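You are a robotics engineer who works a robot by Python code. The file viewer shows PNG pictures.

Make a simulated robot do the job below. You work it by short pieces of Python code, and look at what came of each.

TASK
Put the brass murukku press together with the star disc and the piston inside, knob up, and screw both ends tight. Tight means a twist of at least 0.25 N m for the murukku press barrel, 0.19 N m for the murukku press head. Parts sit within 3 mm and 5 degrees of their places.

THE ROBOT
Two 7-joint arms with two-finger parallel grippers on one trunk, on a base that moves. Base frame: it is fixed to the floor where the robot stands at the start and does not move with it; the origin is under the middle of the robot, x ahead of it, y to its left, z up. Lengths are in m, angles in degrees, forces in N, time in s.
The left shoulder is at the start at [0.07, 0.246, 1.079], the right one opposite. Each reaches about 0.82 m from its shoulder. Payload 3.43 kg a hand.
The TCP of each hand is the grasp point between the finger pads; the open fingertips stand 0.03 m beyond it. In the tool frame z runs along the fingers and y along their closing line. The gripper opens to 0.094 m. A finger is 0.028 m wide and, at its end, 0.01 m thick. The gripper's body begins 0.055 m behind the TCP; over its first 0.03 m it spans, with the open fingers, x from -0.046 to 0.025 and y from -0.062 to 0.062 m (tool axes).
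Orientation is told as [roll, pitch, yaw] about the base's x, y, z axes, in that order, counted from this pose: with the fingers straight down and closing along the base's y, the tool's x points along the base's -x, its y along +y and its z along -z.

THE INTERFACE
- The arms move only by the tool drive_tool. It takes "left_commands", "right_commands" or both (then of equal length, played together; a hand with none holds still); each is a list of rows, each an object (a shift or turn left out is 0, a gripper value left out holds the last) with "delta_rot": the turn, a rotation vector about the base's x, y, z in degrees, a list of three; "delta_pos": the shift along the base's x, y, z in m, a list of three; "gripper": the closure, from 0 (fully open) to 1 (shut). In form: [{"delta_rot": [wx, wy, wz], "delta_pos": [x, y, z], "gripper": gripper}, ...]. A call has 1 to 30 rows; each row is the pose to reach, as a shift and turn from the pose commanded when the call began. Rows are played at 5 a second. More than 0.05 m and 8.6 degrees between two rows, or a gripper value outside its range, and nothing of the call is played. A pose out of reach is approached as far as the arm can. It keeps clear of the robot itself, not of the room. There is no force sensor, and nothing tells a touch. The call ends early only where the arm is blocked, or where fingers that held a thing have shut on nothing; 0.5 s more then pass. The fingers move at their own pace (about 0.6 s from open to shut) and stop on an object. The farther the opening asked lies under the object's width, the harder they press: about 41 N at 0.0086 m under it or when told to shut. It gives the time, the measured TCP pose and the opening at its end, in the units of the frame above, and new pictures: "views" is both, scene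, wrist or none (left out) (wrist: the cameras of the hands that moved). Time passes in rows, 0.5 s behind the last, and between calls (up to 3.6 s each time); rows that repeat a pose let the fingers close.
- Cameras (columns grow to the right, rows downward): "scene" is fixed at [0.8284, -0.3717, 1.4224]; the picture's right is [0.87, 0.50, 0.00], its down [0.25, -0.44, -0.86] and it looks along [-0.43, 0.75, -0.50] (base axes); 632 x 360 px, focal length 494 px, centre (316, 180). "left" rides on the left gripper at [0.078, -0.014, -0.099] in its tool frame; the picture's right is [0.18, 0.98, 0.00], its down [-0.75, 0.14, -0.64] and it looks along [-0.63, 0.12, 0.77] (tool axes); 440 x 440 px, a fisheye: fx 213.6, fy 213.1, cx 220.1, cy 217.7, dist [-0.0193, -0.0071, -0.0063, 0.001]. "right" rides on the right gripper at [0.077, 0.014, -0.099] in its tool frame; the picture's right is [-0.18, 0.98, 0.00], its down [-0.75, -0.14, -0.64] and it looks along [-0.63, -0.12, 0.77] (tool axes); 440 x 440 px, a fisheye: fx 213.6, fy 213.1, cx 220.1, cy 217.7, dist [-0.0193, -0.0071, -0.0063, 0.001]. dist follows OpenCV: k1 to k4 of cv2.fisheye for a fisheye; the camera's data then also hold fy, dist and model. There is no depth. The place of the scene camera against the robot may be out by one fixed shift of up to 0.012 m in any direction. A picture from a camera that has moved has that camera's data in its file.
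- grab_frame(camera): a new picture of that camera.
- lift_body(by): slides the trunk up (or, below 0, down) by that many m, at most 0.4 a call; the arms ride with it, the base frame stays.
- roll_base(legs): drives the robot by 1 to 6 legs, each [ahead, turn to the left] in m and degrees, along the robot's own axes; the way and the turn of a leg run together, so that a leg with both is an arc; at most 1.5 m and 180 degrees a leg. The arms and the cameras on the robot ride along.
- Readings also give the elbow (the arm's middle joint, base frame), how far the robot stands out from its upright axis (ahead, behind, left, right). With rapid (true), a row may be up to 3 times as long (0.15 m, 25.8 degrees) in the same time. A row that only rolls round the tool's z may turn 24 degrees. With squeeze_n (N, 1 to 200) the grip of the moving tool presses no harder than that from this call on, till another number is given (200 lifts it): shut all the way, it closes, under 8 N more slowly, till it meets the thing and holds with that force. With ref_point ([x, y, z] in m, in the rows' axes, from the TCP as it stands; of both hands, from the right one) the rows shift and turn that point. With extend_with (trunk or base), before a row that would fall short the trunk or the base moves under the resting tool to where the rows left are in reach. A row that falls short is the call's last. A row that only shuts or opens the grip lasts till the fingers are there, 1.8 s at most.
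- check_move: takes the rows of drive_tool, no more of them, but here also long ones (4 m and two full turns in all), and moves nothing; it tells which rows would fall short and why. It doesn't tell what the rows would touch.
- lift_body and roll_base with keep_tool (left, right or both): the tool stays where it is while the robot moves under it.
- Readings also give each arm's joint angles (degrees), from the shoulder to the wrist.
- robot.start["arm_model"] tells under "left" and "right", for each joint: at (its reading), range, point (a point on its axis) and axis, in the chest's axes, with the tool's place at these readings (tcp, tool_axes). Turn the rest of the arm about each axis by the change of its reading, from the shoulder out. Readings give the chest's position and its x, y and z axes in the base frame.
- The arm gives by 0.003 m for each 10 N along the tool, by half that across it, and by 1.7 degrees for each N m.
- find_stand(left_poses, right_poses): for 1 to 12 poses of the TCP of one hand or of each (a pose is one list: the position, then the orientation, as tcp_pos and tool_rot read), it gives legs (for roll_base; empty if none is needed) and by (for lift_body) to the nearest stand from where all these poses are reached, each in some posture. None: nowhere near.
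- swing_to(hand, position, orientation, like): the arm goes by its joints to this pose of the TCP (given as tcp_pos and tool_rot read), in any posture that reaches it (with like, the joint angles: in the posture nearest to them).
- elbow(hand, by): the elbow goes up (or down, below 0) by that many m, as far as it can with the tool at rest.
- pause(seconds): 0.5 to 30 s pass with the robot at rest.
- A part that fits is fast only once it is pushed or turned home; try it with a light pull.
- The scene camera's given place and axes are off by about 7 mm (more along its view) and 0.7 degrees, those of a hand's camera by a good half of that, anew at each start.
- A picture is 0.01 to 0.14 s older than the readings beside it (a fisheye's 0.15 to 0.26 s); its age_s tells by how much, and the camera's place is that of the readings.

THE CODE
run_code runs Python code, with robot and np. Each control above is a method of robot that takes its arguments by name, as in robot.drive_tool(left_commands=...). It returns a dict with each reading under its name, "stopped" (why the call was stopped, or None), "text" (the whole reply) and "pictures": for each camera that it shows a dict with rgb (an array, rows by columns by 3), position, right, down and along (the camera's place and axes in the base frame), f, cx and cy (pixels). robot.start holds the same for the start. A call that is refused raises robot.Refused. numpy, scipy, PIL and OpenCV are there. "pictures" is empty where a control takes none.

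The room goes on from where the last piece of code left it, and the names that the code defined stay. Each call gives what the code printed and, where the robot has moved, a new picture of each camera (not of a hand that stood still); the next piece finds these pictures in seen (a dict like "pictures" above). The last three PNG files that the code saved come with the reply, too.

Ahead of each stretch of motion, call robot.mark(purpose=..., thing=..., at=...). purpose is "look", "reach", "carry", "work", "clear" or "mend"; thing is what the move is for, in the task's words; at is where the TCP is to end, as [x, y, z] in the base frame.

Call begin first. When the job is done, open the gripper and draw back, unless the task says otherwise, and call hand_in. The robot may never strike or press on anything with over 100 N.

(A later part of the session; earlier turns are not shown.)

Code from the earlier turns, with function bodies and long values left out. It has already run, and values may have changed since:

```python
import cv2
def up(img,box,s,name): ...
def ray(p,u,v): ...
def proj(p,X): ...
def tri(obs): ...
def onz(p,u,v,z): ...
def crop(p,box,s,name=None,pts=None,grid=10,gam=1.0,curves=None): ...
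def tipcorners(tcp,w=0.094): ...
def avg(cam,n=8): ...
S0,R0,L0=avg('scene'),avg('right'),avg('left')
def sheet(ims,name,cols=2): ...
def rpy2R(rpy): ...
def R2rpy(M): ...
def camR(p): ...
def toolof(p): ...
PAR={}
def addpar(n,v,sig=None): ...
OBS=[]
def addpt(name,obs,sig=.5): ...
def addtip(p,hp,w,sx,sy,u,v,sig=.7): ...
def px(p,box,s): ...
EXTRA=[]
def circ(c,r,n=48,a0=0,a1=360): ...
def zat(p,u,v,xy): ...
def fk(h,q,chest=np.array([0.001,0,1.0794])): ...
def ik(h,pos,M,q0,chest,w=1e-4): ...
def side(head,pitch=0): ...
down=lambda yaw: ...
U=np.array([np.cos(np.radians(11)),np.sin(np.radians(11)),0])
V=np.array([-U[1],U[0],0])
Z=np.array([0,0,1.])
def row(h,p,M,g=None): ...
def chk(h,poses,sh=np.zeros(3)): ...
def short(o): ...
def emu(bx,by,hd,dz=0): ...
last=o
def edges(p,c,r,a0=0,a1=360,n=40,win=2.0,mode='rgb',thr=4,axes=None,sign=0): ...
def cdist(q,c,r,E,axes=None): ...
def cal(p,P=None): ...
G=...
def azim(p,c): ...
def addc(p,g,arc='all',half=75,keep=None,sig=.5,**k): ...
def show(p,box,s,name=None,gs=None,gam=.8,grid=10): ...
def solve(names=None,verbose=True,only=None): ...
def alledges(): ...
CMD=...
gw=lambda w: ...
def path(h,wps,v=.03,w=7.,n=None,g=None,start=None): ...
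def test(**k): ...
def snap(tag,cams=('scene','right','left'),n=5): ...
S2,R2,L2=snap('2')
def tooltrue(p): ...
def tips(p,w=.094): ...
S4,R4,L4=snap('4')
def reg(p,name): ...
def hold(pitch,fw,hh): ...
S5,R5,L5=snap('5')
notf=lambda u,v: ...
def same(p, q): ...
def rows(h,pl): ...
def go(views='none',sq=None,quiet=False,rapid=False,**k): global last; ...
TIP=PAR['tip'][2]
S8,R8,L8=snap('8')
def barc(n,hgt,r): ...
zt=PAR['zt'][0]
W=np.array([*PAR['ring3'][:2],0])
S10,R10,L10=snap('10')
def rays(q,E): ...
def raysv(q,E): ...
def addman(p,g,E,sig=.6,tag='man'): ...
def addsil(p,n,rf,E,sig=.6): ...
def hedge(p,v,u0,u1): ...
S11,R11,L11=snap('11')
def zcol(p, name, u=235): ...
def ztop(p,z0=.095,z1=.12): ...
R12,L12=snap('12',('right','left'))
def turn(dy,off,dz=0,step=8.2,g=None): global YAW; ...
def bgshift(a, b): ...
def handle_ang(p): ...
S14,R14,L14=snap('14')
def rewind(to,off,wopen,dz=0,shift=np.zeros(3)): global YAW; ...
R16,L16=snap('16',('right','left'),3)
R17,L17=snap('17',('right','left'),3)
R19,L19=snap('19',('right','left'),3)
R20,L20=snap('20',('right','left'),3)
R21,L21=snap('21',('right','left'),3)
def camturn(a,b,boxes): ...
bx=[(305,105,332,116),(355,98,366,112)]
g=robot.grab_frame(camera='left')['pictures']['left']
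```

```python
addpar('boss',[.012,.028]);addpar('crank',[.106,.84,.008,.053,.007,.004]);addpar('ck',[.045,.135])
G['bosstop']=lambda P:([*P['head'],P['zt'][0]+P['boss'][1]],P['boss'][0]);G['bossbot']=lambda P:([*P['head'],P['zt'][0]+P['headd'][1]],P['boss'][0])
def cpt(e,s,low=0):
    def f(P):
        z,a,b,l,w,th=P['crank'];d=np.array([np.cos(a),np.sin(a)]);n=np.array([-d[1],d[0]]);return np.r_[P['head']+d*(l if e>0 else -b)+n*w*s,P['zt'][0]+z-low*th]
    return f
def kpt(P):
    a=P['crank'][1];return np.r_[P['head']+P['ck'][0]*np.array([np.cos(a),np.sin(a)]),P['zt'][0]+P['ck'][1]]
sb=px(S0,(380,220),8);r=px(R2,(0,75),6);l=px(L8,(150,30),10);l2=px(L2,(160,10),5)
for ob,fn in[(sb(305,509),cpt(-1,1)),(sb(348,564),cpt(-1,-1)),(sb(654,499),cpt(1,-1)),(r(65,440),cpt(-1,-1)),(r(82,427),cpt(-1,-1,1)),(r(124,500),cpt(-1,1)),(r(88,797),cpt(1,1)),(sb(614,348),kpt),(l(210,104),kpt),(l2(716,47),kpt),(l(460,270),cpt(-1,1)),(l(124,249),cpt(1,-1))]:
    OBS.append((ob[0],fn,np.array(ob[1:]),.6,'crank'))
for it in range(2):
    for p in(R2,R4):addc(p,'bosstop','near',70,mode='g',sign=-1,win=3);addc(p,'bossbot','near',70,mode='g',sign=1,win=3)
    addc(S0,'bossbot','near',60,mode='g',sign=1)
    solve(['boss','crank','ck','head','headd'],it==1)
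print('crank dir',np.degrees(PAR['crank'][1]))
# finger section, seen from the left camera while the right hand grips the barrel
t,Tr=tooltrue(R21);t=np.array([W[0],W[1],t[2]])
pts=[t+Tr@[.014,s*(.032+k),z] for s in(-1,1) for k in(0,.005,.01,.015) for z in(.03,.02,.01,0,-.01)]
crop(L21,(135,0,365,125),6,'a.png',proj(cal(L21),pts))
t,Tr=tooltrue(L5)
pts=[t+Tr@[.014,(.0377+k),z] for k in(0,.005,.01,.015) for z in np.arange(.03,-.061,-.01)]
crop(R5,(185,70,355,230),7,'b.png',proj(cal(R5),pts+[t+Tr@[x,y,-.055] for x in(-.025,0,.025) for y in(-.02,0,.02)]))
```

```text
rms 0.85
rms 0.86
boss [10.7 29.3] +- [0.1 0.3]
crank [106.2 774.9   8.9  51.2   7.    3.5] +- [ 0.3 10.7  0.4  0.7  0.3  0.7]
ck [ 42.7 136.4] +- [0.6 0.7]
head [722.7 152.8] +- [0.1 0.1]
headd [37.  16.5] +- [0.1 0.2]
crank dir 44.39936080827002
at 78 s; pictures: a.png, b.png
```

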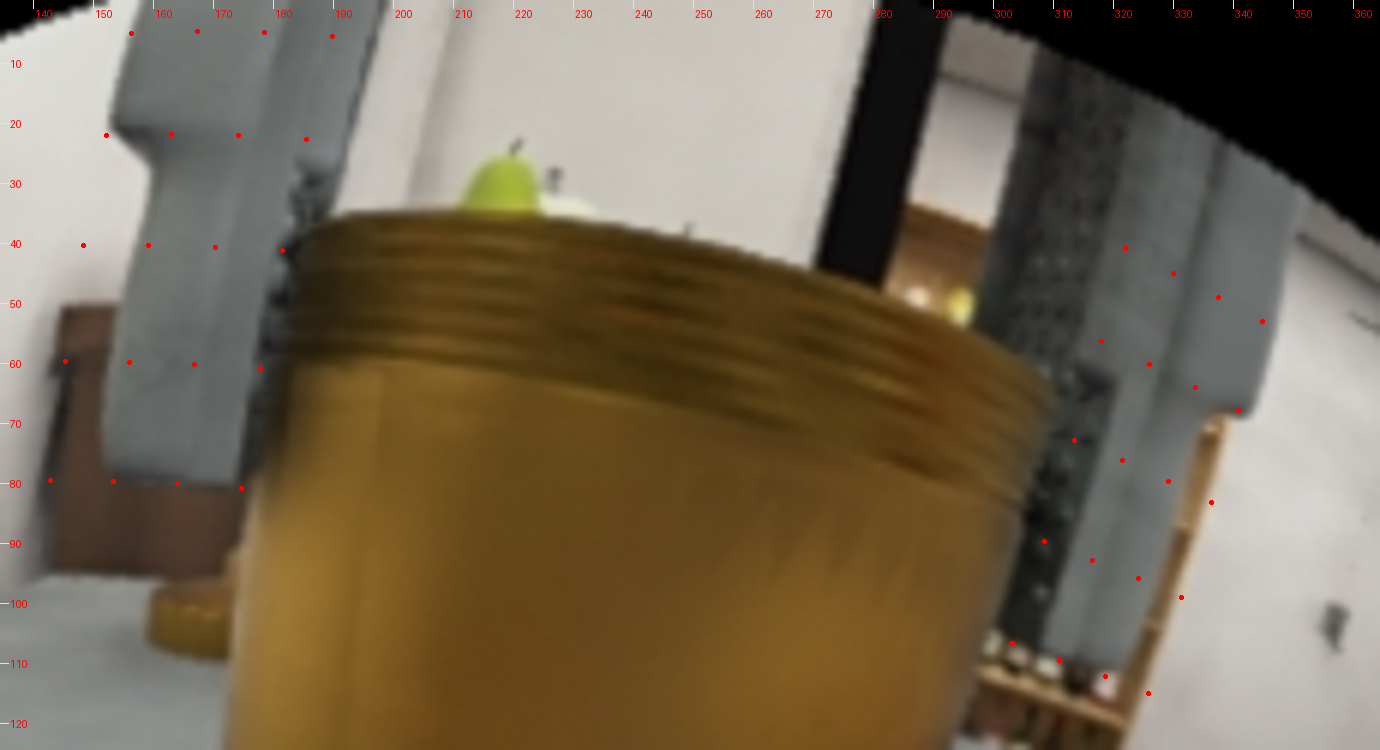

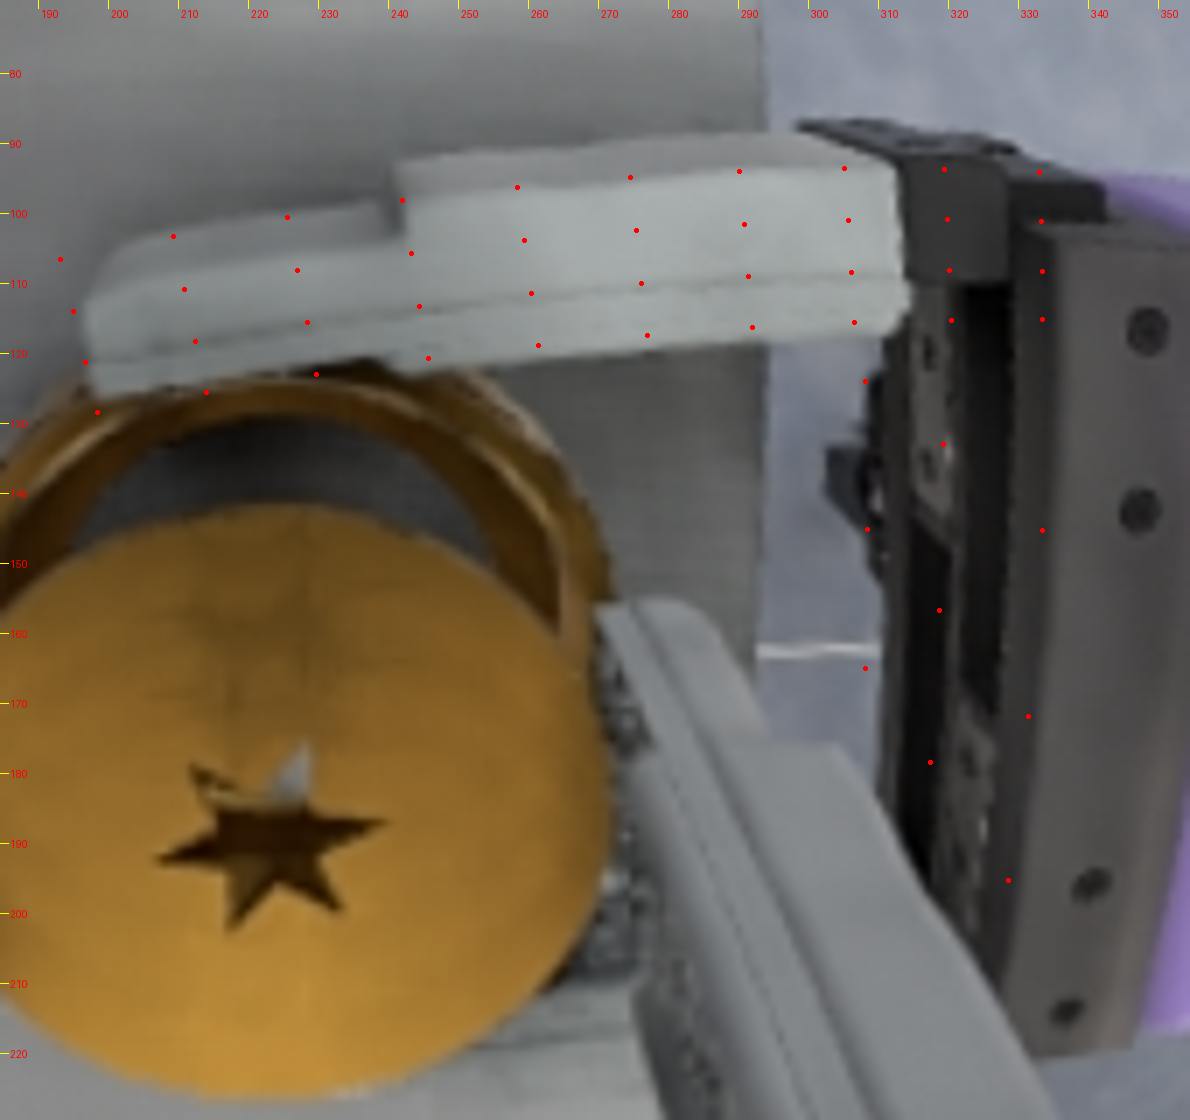

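```python
K=np.array([*PAR['knob'][:2],0]);zk=PAR['knob'][2];H=np.array([*PAR['head'],0])
p0=CMD['right'][0].copy()
pr=path('right',[(p0+Z*.042,down(-64)),(W*.6+K*.4+Z*1.005,down(-30)),(W*.08+K*.92+Z*.965,down(12)),(K+Z*(zk+.012+TIP),down(20))],v=.024,w=6.5)
pr=[(*CMD['right'],gw(.078))]+[(p,M,None if i<6 else gw(.04)) for i,(p,M,g) in enumerate(pr)]
print(len(pr),test(right=pr));print(np.array([p for p,_,_ in pr])[:9])
rest=[(K+Z*.9,down(20)),(K+Z*.95,down(25)),(W+Z*1.03,down(105)),(W+Z*.96,down(105)),(W+Z*1.01,down(105)),((W+H)/2+Z*1.035,down(165)),(H+Z*1.03,down(224)),(H+Z*.903,down(224)),(H+Z*1.0,down(224)),(W+Z*1.03,down(240)),(W+Z*1.0,down(240)),(W+Z*1.0,down(100)),(W+Z*1.0,down(-40)),(W+Z*1.0,down(-80))]
print(test(right=pr[::3]+[(p,M,None) for p,M in rest]))
```

```text
20 every row is in reach
[[0.5708 0.4326 0.9619]
 [0.5708 0.4326 0.9675]
 [0.5708 0.4326 0.984 ]
 [0.5708 0.4326 1.0027]
 [0.5694 0.4291 1.0042]
 [0.5642 0.4159 1.0045]
 [0.5563 0.3962 1.0048]
 [0.547  0.3732 1.0049]
 [0.5378 0.3503 1.005 ]]
every row is in reach
at 78 s; pictures: scene
```

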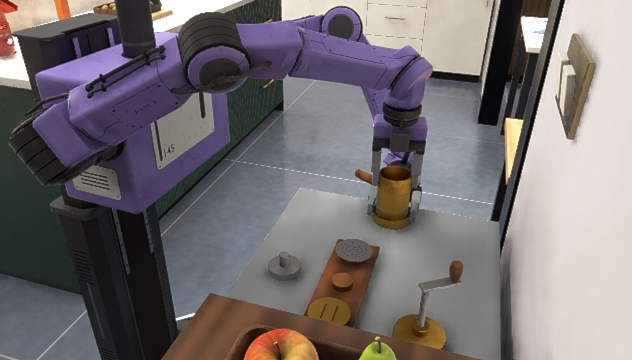

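```python
robot.mark(purpose='reach',thing='piston',at=[float(x) for x in K+Z*(zk-.013+TIP)])
go(right=pr);print(last['right_elbow'])
S22,R22,L22=snap('22');same(L22,L10)
print('left turn back',camturn(L17,L22,[(355,98,366,112),(140,40,165,100)]),ztop(L22))
for it in range(3):
    addc(R22,'pistop','far',100,mode='g',win=3 if it==0 else 1.5,keep=lambda u,v:True);addc(R22,'knob',mode='g',win=3 if it==0 else 1.5,n=16);addc(R22,'sieve',win=3);addc(R22,'slot',win=3)
    solve(['pn_R22'],False,[R22])
t,Tr=tooltrue(R22);print(t,(t-CMD['right'][0])*1000,'knob in tool',Tr.T@(PAR['knob']-t))
show(R22,(90,90,350,280),5,'a.png',gs=['pistop','pisbot','knob','sieve','slot'])
```

```text
right t 83.2 [0.4687, 0.1909, 0.9264] [0.0, 0.0, 20.1] err mm [-0.4  0.9 -0.3] deg [0.  0.  0.1] w 0.0396 q [133.4, 40.1, 52.0, 123.2, -42.4, -80.8, 77.8] chest z 1.0781
[0.3584, -0.1078, 1.2249]
right cam-tool [0.469  0.1919 0.9255] err mm [-0.   2.  -1.2] deg [ 0.04 -0.07  0.07]
left cam-tool [0.5681 0.452  0.8704] err mm [ 0.7 -1.3  0.6] deg [ 0.08  0.27 -0.1 ]
left turn back [0.1  0.31 0.39] [106.3 106.3 106.5 110.8 109.5 106.7 106.6 106.7 106.7 106.6 106.6 105.8 105.8 114.9 115.2]
rms 2.43
rms 1.7
rms 1.81
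[0.4697 0.1912 0.9278] [0.6551 1.2033 1.0917] knob in tool [ 0.0011 -0.0007  0.042 ]
at 83 s; pictures: scene, right, left, a.png
```

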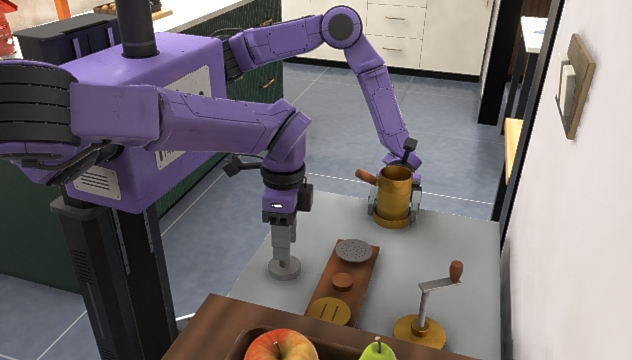

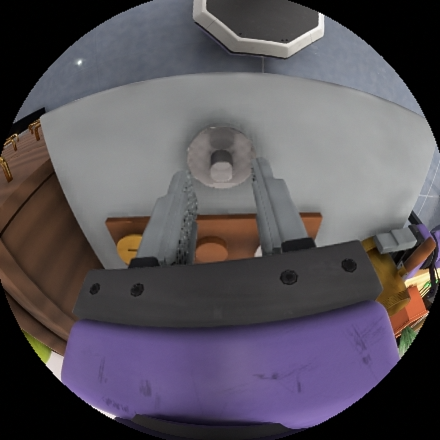

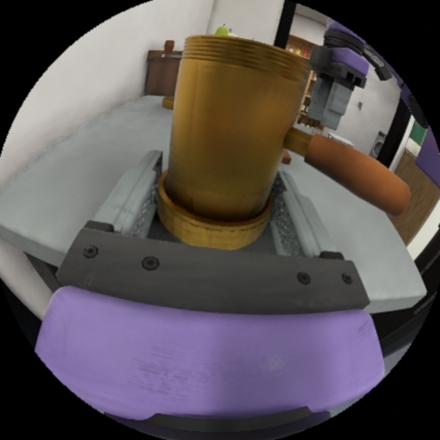

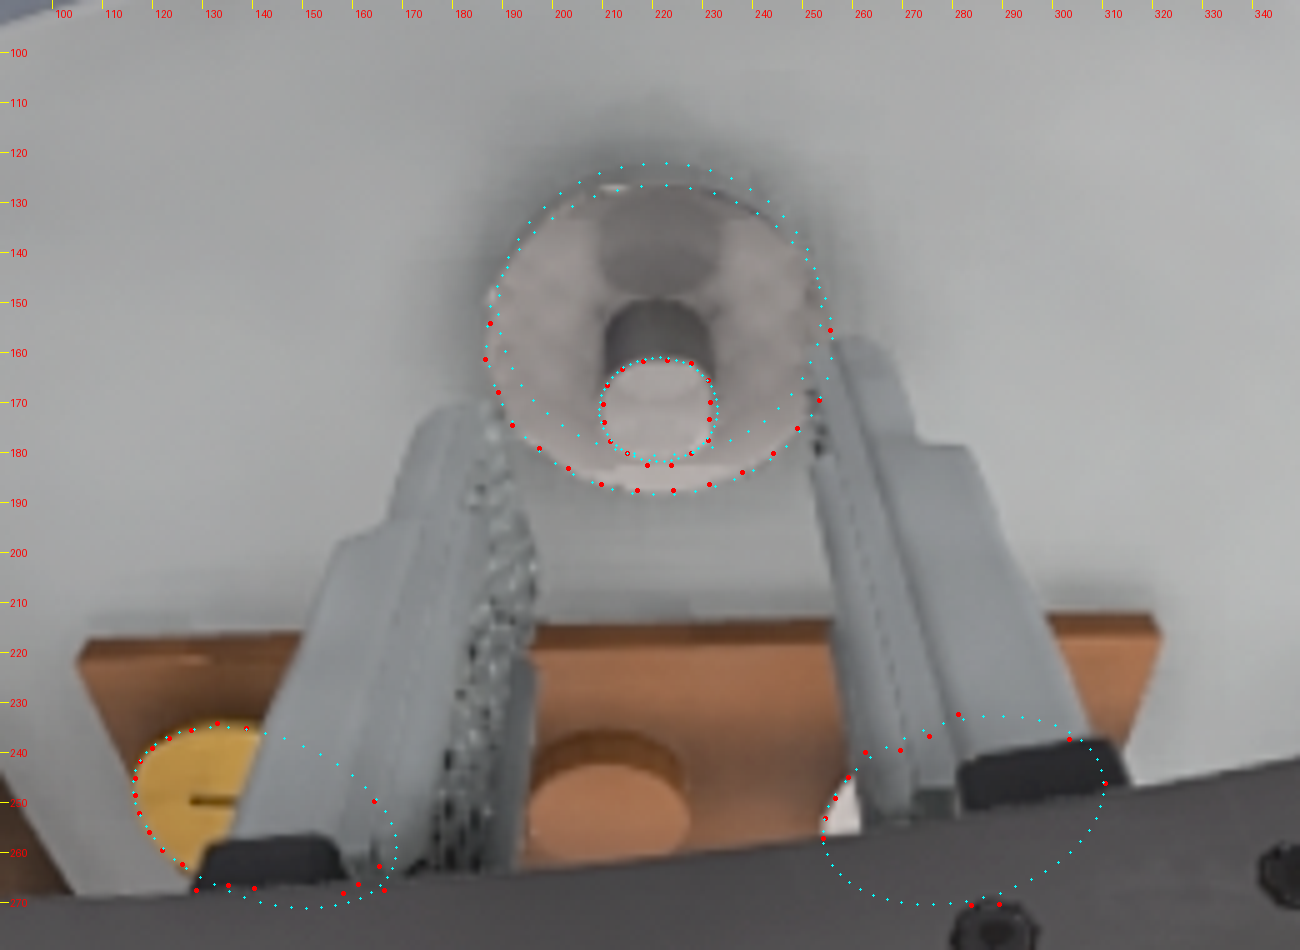

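```python
EXTRA[:]=[e for e in EXTRA if not(e['p'] is R22 and e['g'] in('sieve','slot'))]
pk=CMD['right'][0]+[-.0006,-.001,-.026]
go(right=path('right',[(pk,down(20))],n=4,g=gw(.03))+[(pk,down(20),1.0)],sq=20)
assert .012<last['right_width']<.02
R23,=snap('23',('right',),4)
d=W-K;ph=np.array([W[0],W[1],1.014])
robot.mark(purpose='carry',thing='piston',at=[float(W[0]),float(W[1]),0.961])
pr=path('right',[(pk+Z*.035+d*.02,down(24)),(K+d*.55+Z*1.025,down(72)),(K+d*.97+Z*1.028,down(103)),(ph,down(105))],v=.024,w=6.5)
print(len(pr),test(right=pr))
go(right=pr)
S24,R24,L24=snap('24');same(L24,L10)
sheet([crop(R23,(160,120,290,250),5),crop(R24,(160,120,290,250),5)],'a.png');crop(L24,(170,0,320,90),7,'b.png');crop(S24,(365,130,430,200),10,'c.png')
```

```text
right t 85.6 [0.4685, 0.1883, 0.9006] [0.0, 0.1, 20.1] err mm [ 0.  -0.7 -0.1] deg [-0.03  0.09  0.1 ] w 0.0169 q [131.2, 39.5, 50.0, 123.9, -46.8, -77.2, 77.8] chest z 1.0781
right cam-tool [0.4681 0.1889 0.9023] err mm [-0.3 -0.1  1.7] deg [-0.08  0.12  0.04]
17 every row is in reach
right t 89.6 [0.5729, 0.4318, 1.0172] [0.2, 0.0, 104.9] err mm [-0.2  0.1  3.2] deg [-0.05  0.19 -0.1 ] w 0.0169 q [111.4, -8.4, 79.0, 50.5, -27.1, -114.0, -2.2] chest z 1.0778
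right cam-tool [0.5734 0.432  1.0171] err mm [0.3 0.3 3.1] deg [ 0.01  0.24 -0.26]
left cam-tool [0.5681 0.4519 0.8704] err mm [ 0.7 -1.4  0.6] deg [ 0.06  0.29 -0.07]
at 90 s; pictures: scene, right, a.png, b.png, c.png
```

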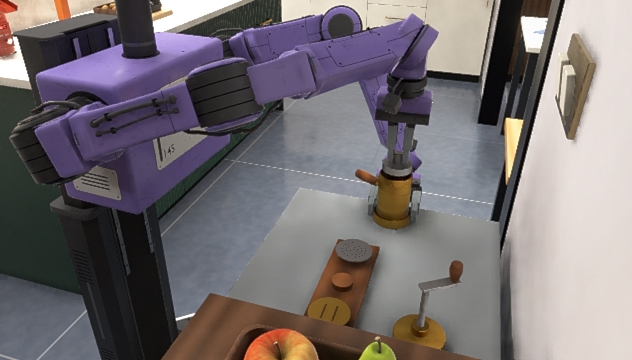

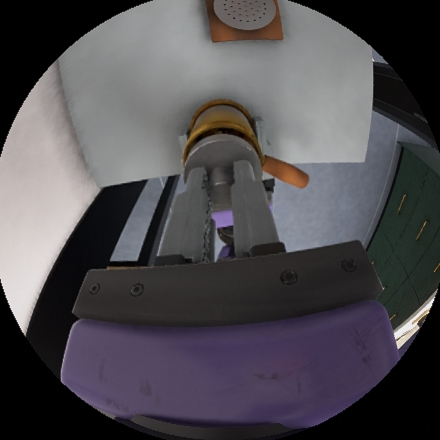

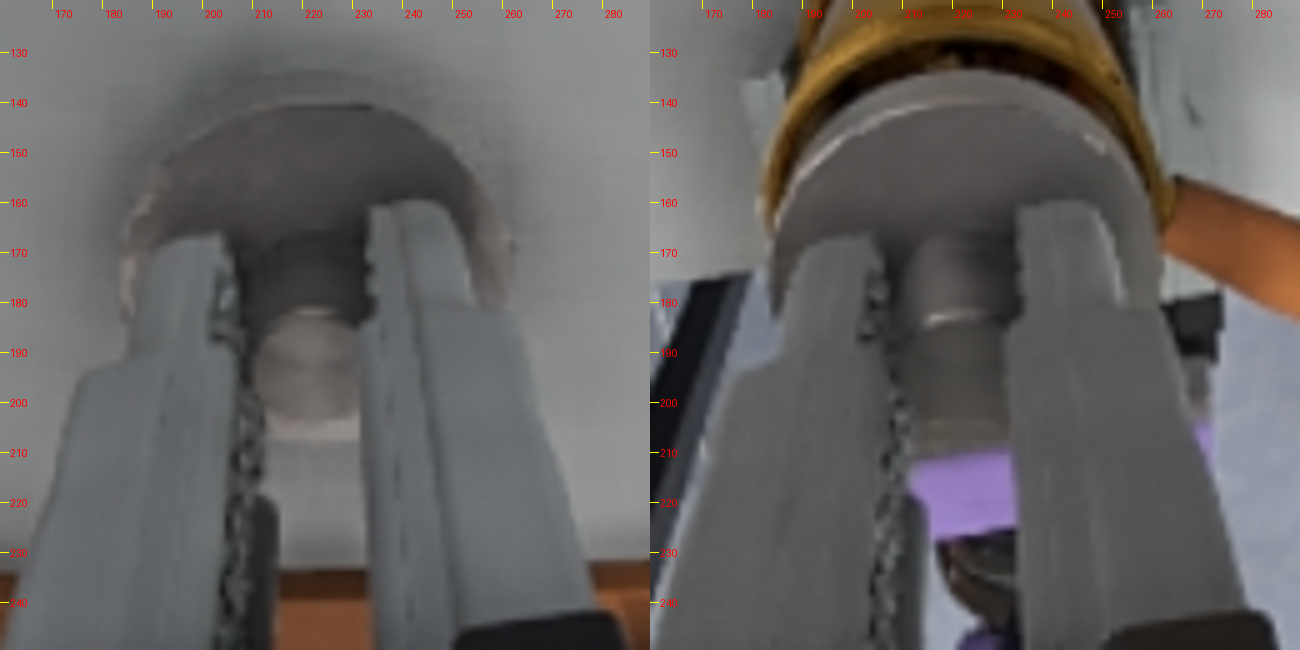

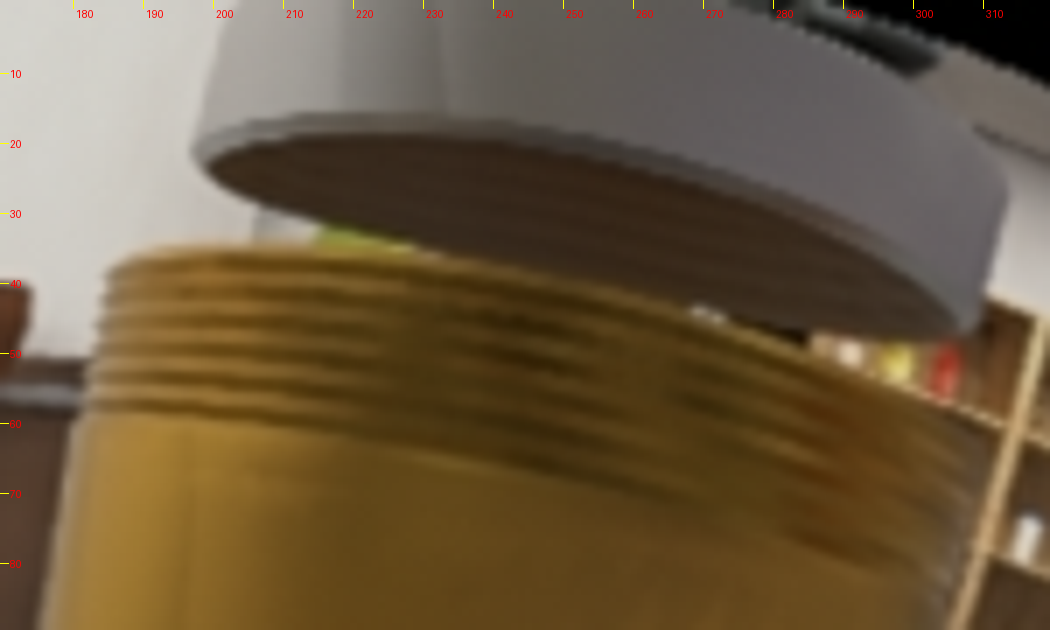

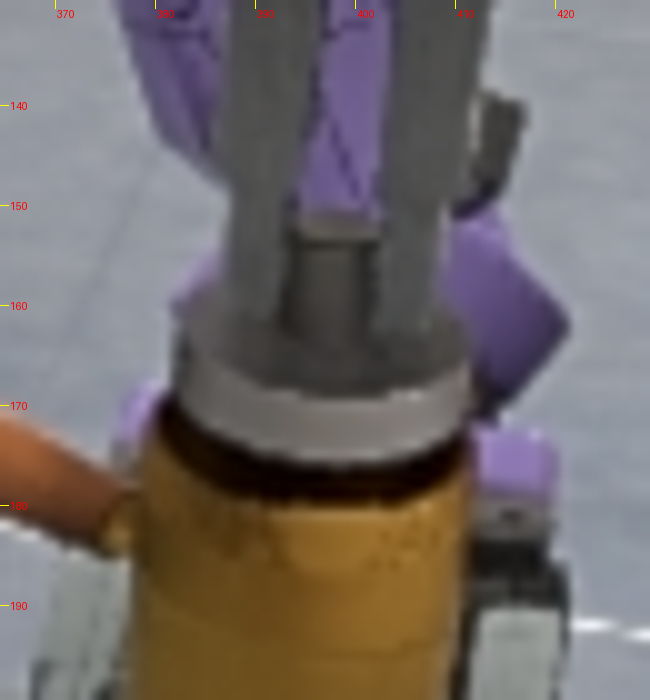

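```python
addpar('b24',[W[0],W[1],zt+.006,0,0],[.001,.001,.002,.003,.003]);addpar('p24',[W[0],W[1],zt+.115,0,0],[.01,.01,.01,.002,.002])
addpar('pr',[.028,.0268],[.0002,.001]);addpar('bt',[.0314,.0295,.0322],[.0003,.0003,.0004])
G['b24top']=barc('b24',.1,lambda P:P['bt'][0]);G['b24in']=barc('b24',.1,lambda P:P['bt'][1]);G['b24band']=barc('b24',.088,lambda P:P['bt'][2])
G['p24bot']=barc('p24',0,lambda P:P['pr'][1]);G['p24ch']=barc('p24',.0012,lambda P:P['pr'][0]);G['p24top']=barc('p24',.0137,lambda P:P['pr'][0])
l=px(L24,(170,0),7);r=px(R24,(160,120),5);s=px(S24,(365,130),10)
addman(L24,'p24bot',[l(*q)[1:] for q in[(207,169),(250,147),(330,134),(450,134),(600,157),(750,207),(870,268),(955,333),(880,340),(800,330),(700,308),(440,252),(320,224),(255,203)]],.4)
addsil(L24,'p24',lambda P:P['pr'][0],[hedge(L24,v,int(u-3),int(u+4)) for v,u in[(5,200.5),(10,199),(15,198),(30,313),(35,312),(40,310.5)]],.4)
addsil(L24,'b24',lambda P:P['bt'][2],[hedge(L24,v,int(u-3),int(u+4)) for v,u in[(42,183.5),(46,183),(65,179),(75,177),(85,175),(110,171.5),(130,169),(150,168),(100,296.5),(110,294),(156,280),(160,279)]]+[l(975,470)[1:]])
addman(L24,'b24top',[l(*q)[1:] for q in[(150,252),(200,246),(280,245),(440,259),(710,319),(830,358)]],.4)
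addman(L24,'b24band',[l(*q)[1:] for q in[(120,414),(220,418),(330,434),(450,455)]],.5)
for it in range(3):
    addc(R24,'sieve',win=3,keep=lambda u,v:v>6);addc(R24,'r3top','near',50,mode='b',win=2.5) if 0 else None
    addc(R24,'b24in','near',60,mode='g',sign=1,win=2.5);addc(R24,'p24ch','near',65,mode='b',sign=-1,win=2.5);addc(R24,'r3bot','near',45,mode='b',sign=1,win=2)
    addc(S24,'b24in','near',70,mode='g',sign=1);addc(S24,'p24ch','near',70,mode='g',sign=-1)
    addc(L24,'r3bot','near',70,win=2.5,n=20,keep=lambda u,v:not 195<u<235 and v>222)
    solve(['pn_R24','pn_L24','b24','p24','pr','bt'],it==2,[R24,L24,S24])
print('offset',(PAR['p24'][:3]-G['b24top'](PAR)[0])*1000)
t,Tr=tooltrue(R24);print(t,(t-CMD['right'][0])*1000,'piston in tool',Tr.T@(PAR['p24'][:3]-t))
show(R24,(160,90,290,200),8,'a.png');show(L24,(160,0,320,120),7,'b.png');show(S24,(365,130,430,200),10,'c.png')
```

```text
rms 0.73
rms 0.72
rms 0.72
b24 [573.2 431.5 856.9   0.7  -1.1] +- [0.3 0.4 0.2 2.6 2.9]
p24 [572.6 431.8 966.   -0.1   0. ] +- [0.2 0.3 0.3 2.  2. ]
pr [28.3 27. ] +- [0.1 0.1]
bt [31.3 29.7 32.1] +- [0.3 0.2 0.2]
offset [-0.651   0.4876  9.092 ]
[0.5731 0.4313 1.0162] [-0.0387 -0.4029  2.2228] piston in tool [-0.0006  0.0002  0.0502]
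at 90 s; pictures: a.png, b.png, c.png
```

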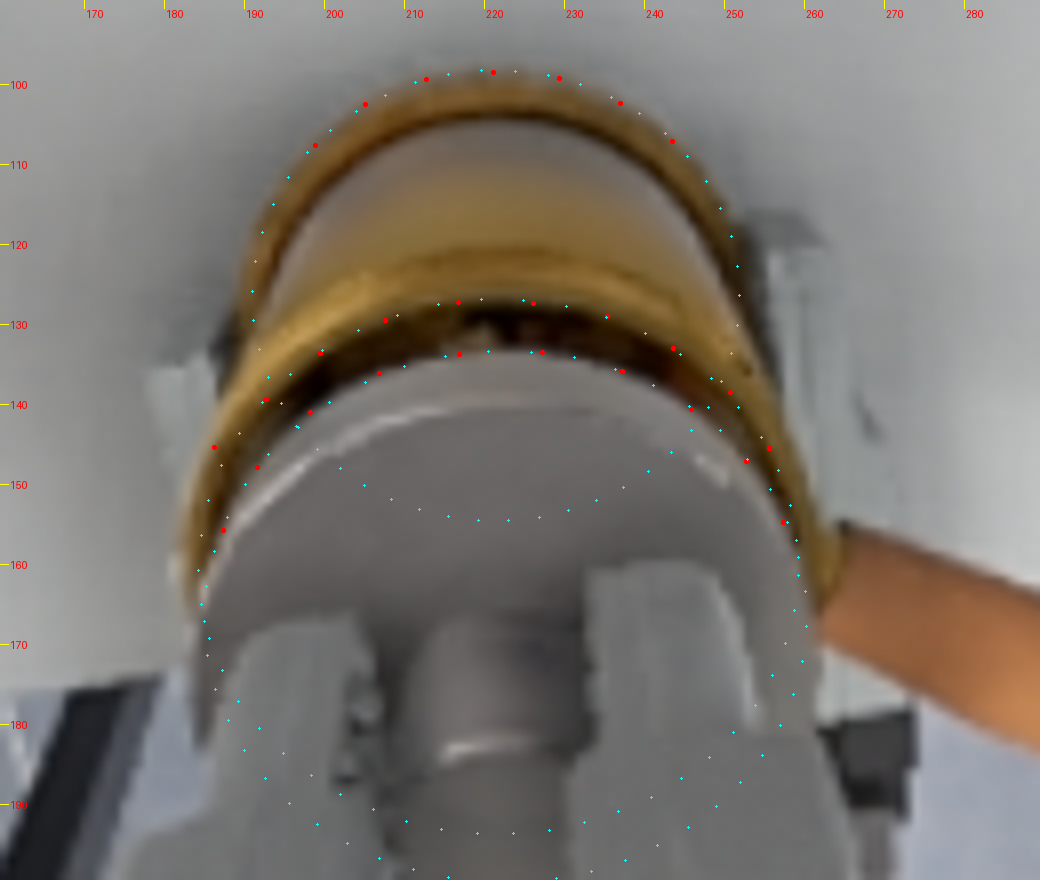

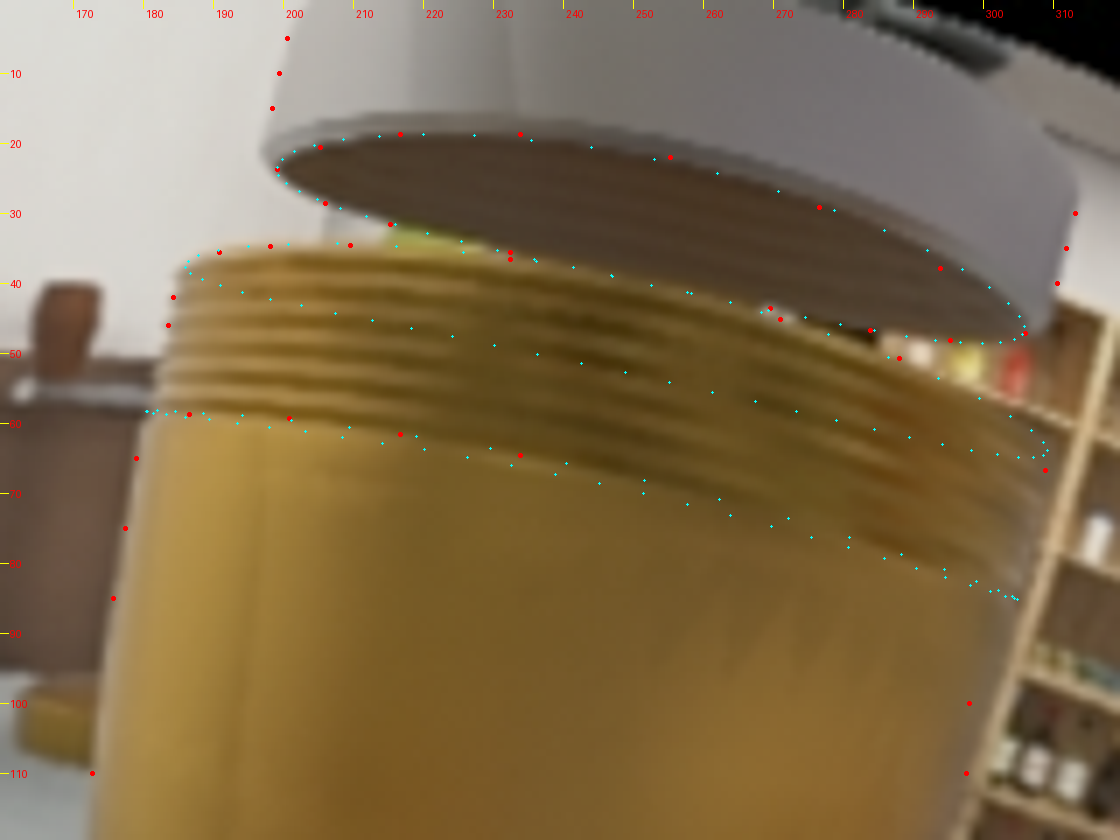

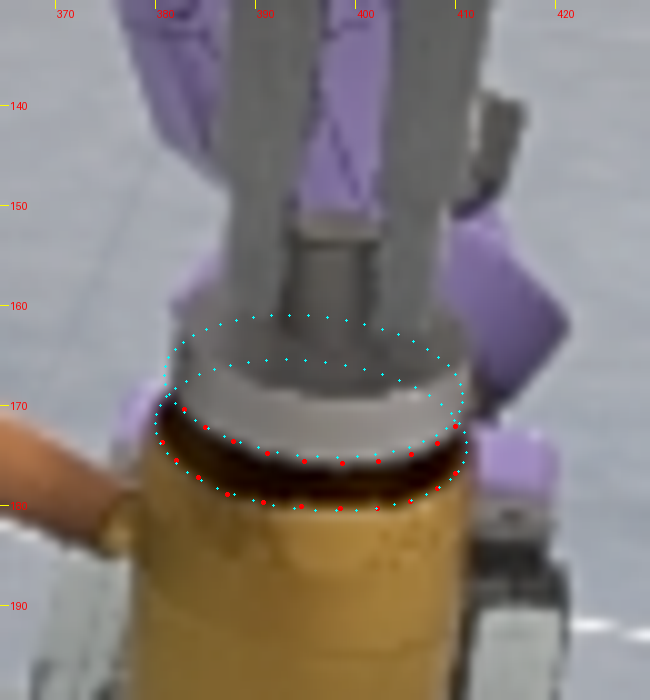

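```python
p0=CMD['right'][0].copy();c=np.array([.0006,-.0005,0])
go(right=path('right',[(p0+c-Z*.006,down(105)),(p0+c-Z*.055,down(105))],v=.007))
R25,L25=snap('25',('right','left'),3);same(L25,L24)
crop(R25,(140,100,310,270),5,'a.png');crop(L25,(160,0,330,120),6,'b.png')
```

```text
right t 92.0 [0.5752, 0.4316, 0.9609] [0.1, -0.1, 105.2] err mm [1.5 0.4 1.9] deg [0.07 0.12 0.2 ] w 0.0169 q [106.1, -6.5, 77.8, 55.5, -34.9, -106.6, -4.0] chest z 1.0787
right cam-tool [0.574  0.4304 0.9621] err mm [ 0.3 -0.8  3.1] deg [0.13 0.1  0.24]
left cam-tool [0.5685 0.4519 0.8704] err mm [ 1.  -1.4  0.6] deg [0.07 0.3  0.01]
at 92 s; pictures: scene, right, a.png, b.png
```

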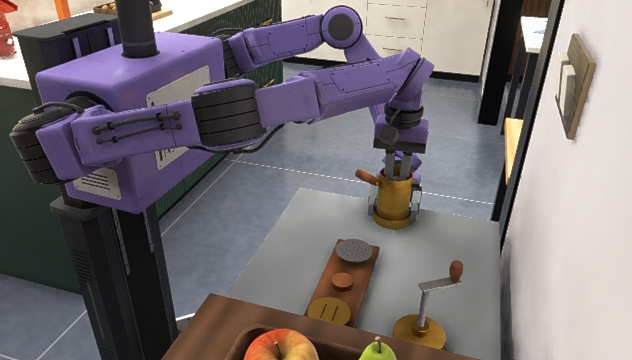

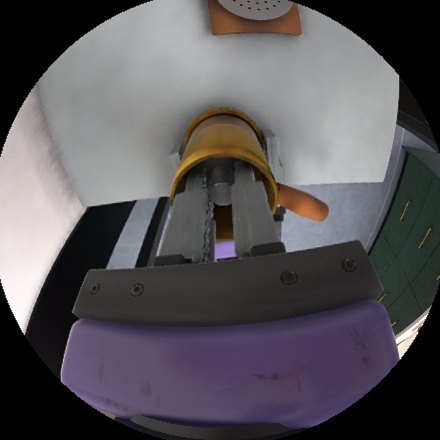

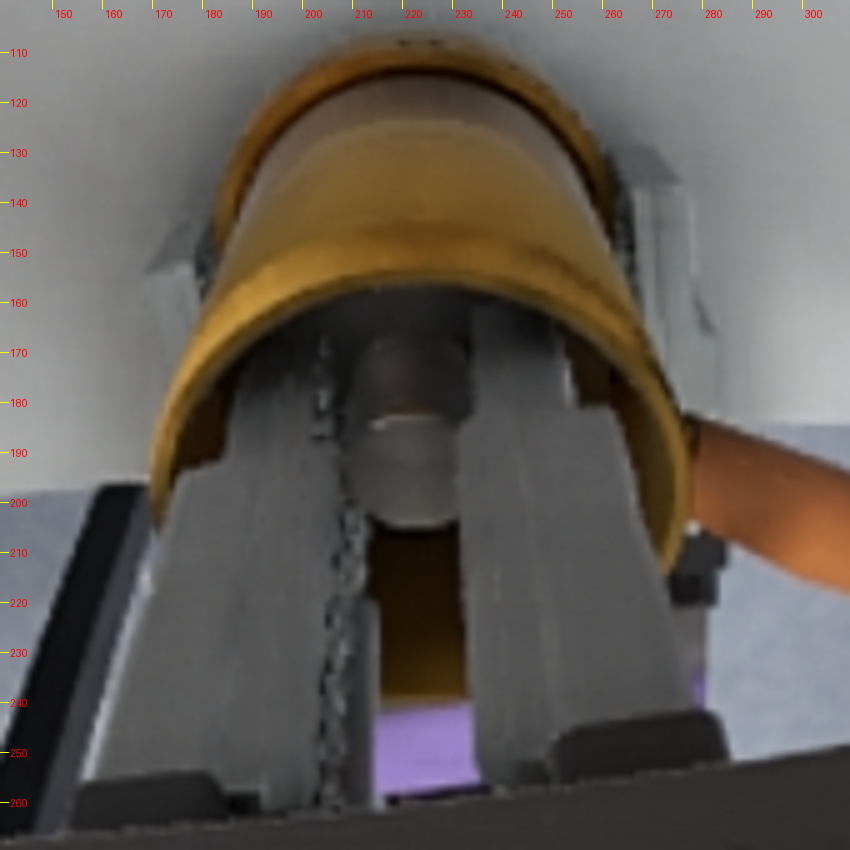

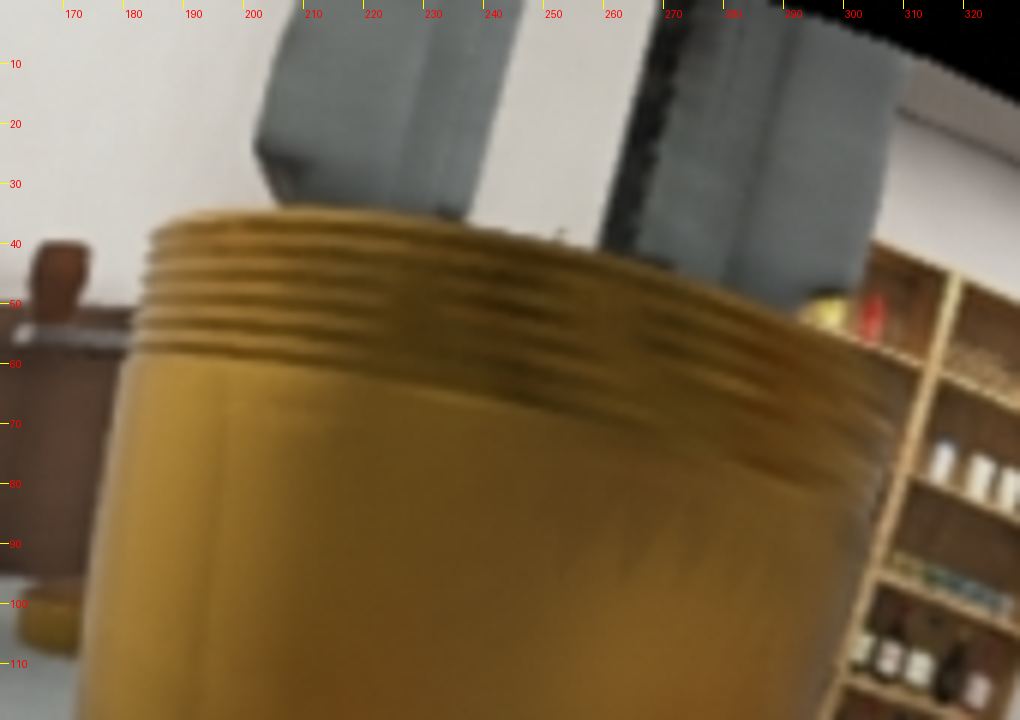

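```python
p0=CMD['right'][0].copy()
robot.mark(purpose='clear',thing='piston',at=[float(x) for x in p0+Z*.07])
pr=path('right',[(p0+Z*.03,down(107)),(p0+Z*.07,down(125))],v=.014)
go(right=[(p0,down(105),gw(.024))]+[(p,M,gw(.06) if p[2]-p0[2]>.05 else None) for p,M,_ in pr])
R26,=snap('26',('right',),8)
addpar('p26',[W[0],W[1],zt+.0058,0,0],[.002,.002,.01,.05,.05])
G['p26knob']=barc('p26',.035,.0083);G['p26top']=barc('p26',.0137,.0275)
for it in range(3):
    addc(R26,'b24in','near',80,mode='g',sign=1,win=2.5);addc(R26,'b24top','far',60,mode='b',sign=1,win=2.5);addc(R26,'r3bot','near',30,mode='b',sign=1,win=2);addc(R26,'sieve',win=3,keep=lambda u,v:v>10)
    solve(['pn_R26'],False,[R26])
sheet([show(R26,(170,105,270,195),7,gs=['p26knob','p26top','b24in'],gam=.55),crop(R26,(170,105,270,195),7,gam=.5)],'a.png')
```

```text
right t 94.1 [0.5731, 0.4306, 1.031] [0.2, -0.2, 125.1] err mm [-0.6 -0.6  2. ] deg [0.05 0.28 0.1 ] w 0.0599 q [110.0, -8.7, 84.4, 48.7, -28.7, -119.2, -19.4] chest z 1.0778
right cam-tool [0.5737 0.4315 1.0321] err mm [-0.   0.3  3.1] deg [0.19 0.27 0.05]
rms 1.14
rms 1.25
rms 1.26
at 94 s; pictures: scene, right, a.png
```

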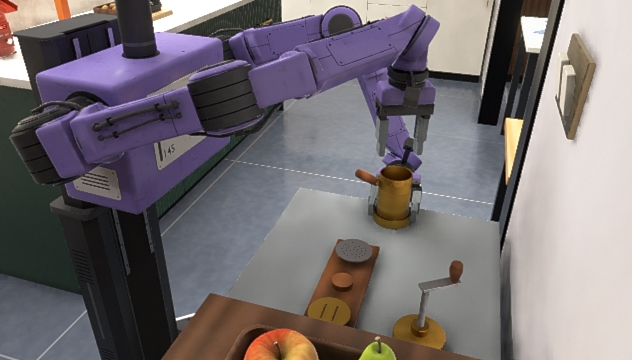

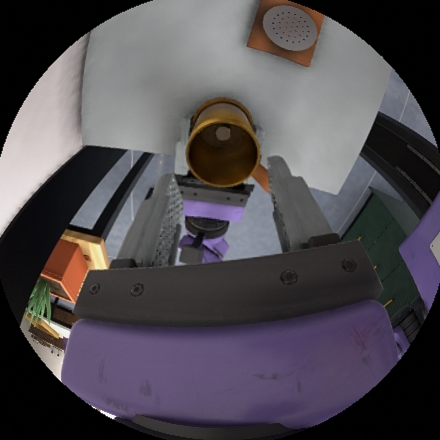

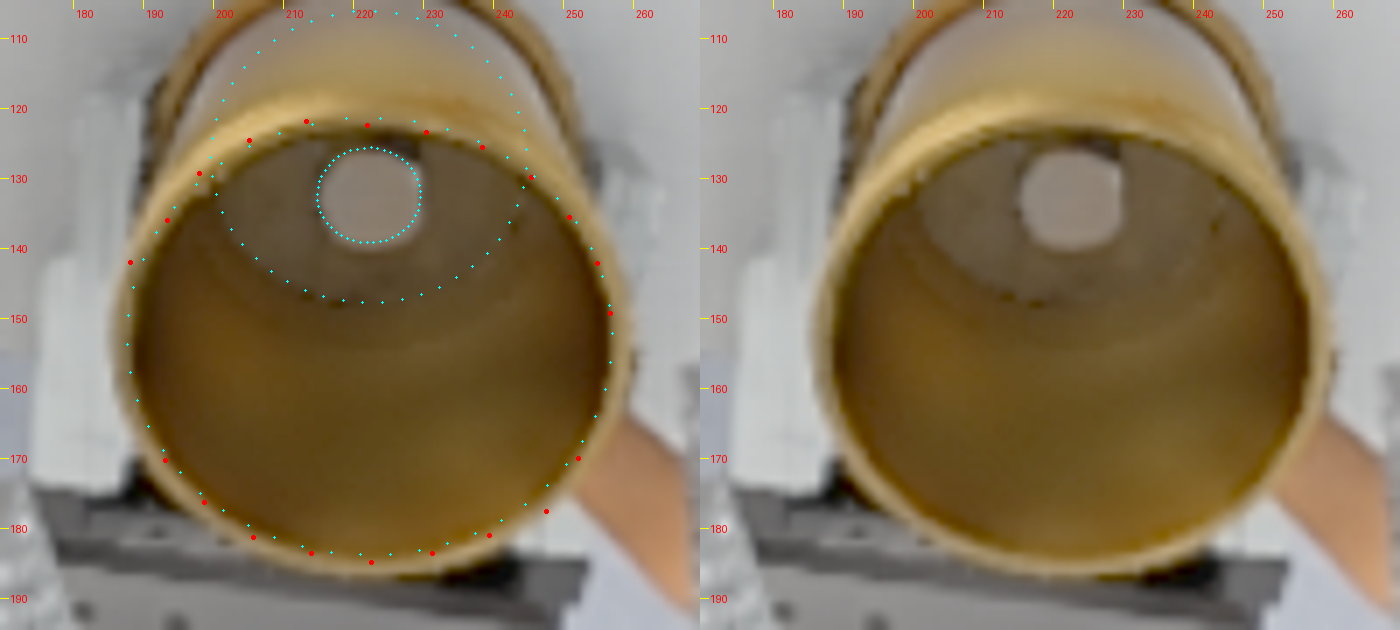

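```python
sheet([crop(S0,(535,25,610,150),6,gam=.8),crop(R0,(375,275,440,375),7,gam=.8)],'a.png')
print('far edge',[round(float(onz(cal(R24),*q,zt)@U),4) for q in[(100,186),(75,130),(60,80)]],[round(float(onz(cal(R26),*q,zt)@U),4) for q in[(83,144),(83,100),(87,50)]])
print('sideboard/wall corner',tri([(cal(L8),147.5,50),(cal(L2),268,4),(cal(R20),21,300.5)]))
crop(R24,(0,40,200,290),4,'b.png')
```

```text
far edge [0.8461, 0.8522, 0.8555] [0.8527, 0.852, 0.855]
sideboard/wall corner (array([0.8942, 0.0305, 0.9695]), [0.0089, 0.006, 0.0064])
at 94 s; pictures: a.png, b.png
```

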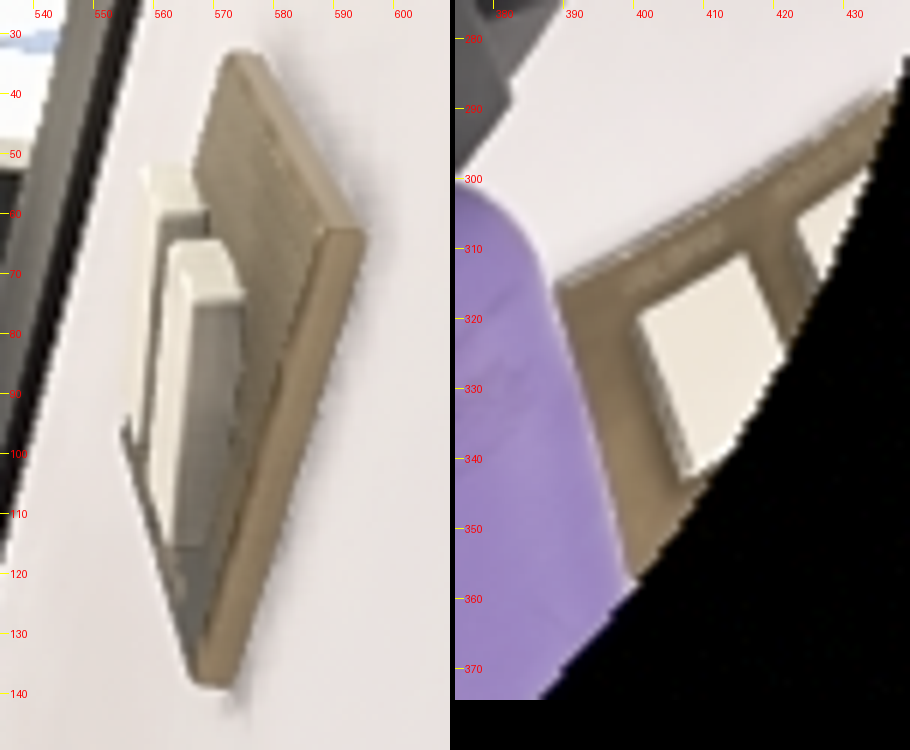

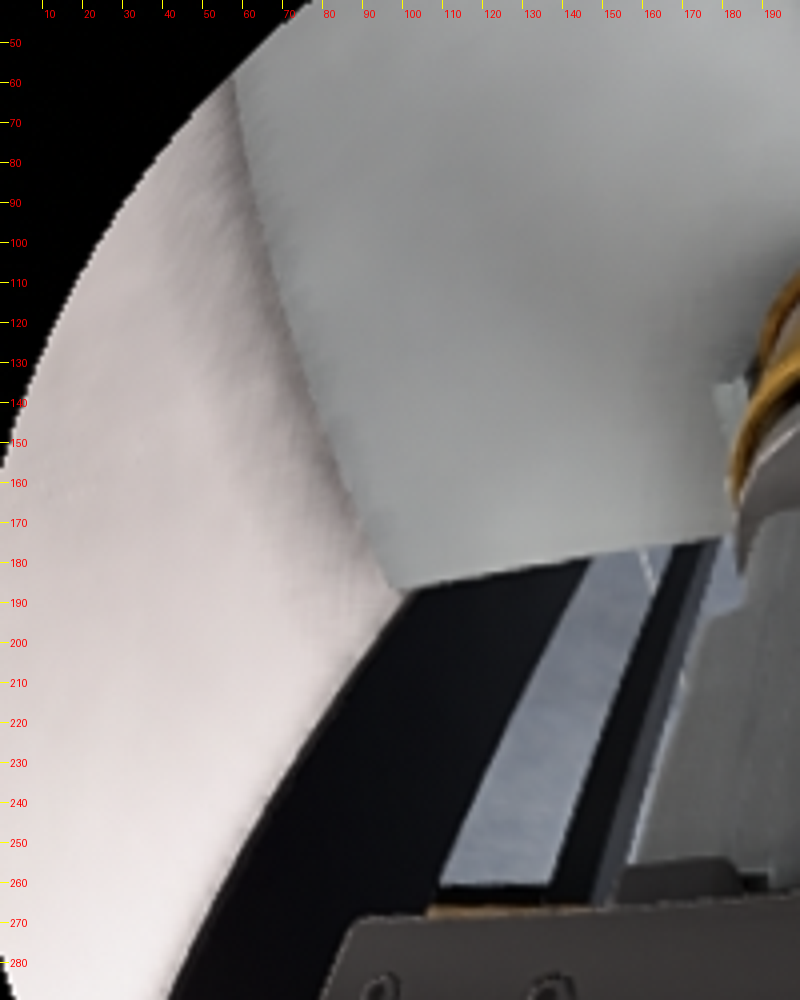

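```python
for nm,ob in dict(plate=[(cal(S0),567,139),(cal(R0),388.7,315.5)],rock=[(cal(S0),562.5,115.3),(cal(R0),400.7,319.8)],rocktop=[(cal(S0),566.5,75),(cal(R0),409,343)]).items():
    X,e=tri(ob);print(nm,X,e,'u',X@U,'v',X@V)
for yaw in(216,224,232):
    Tr=down(yaw);c=[H+Tr@[x,y,0] for x,y in[(.098,.03),(.103,.004)]];print(yaw,[(round(q@U,3),round(q@V,3)) for q in c])
print(last['right_elbow'])
```

```text
plate [0.8418 0.2345 1.173 ] [0.0001, 0.0001] u 0.8710784724420433 v 0.06956856221050178
rock [0.8301 0.2505 1.1948] [0.0, 0.0] u 0.8626463783217303 v 0.08750706239156998
rocktop [0.8225 0.2482 1.246 ] [0.0023, 0.0023] u 0.8547471510381621 v 0.0866994682345021
216 [(np.float64(0.84), np.float64(0.026)), (np.float64(0.834), np.float64(0.052))]
224 [(np.float64(0.837), np.float64(0.04)), (np.float64(0.827), np.float64(0.065))]
232 [(np.float64(0.832), np.float64(0.054)), (np.float64(0.819), np.float64(0.077))]
[0.4091, 0.1429, 1.1714]
at 94 s; pictures: none, as the robot has not moved
```

```python
H=np.array([*PAR['head'],0]);p0=CMD['right'][0].copy()
pr=path('right',[((W+H)/2+Z*1.028,down(175)),(W*.03+H*.97+Z*1.023,down(221)),(H+Z*.992,down(224))],v=.024,w=6.5,g=gw(.045))
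print(len(pr),test(right=pr))
robot.mark(purpose='reach',thing='murukku press head',at=[float(H[0]),float(H[1]),0.903])
go(right=pr);print(last['right_elbow'])
S27,R27=snap('27',('scene','right'))
def crankpts(P=PAR):return np.array([cpt(e,s)(P) for e in(-1,1) for s in(-1,1)]+[kpt(P)])
crop(R27,(130,60,320,270),5,'a.png',proj(cal(R27),crankpts()),curves=[proj(cal(R27),circ(*G[g](PAR))) for g in('headtop','headbot','bosstop')]);crop(S27,(370,170,520,360),5,'b.png',proj(cal(S27),tips(R27,.045)))
```

```text
20 every row is in reach
right t 98.6 [0.7244, 0.1526, 0.9927] [-0.1, 0.1, -135.9] err mm [ 1.7 -0.2  0.7] deg [ 0.14 -0.    0.1 ] w 0.045 q [89.7, 21.4, 113.7, 51.0, -53.1, -137.9, -137.2] chest z 1.0778
[0.4442, -0.0057, 1.0878]
right cam-tool [0.7253 0.1511 0.9928] err mm [ 2.5 -1.7  0.8] deg [0.13 0.08 0.16]
at 99 s; pictures: scene, right, a.png, b.png
```

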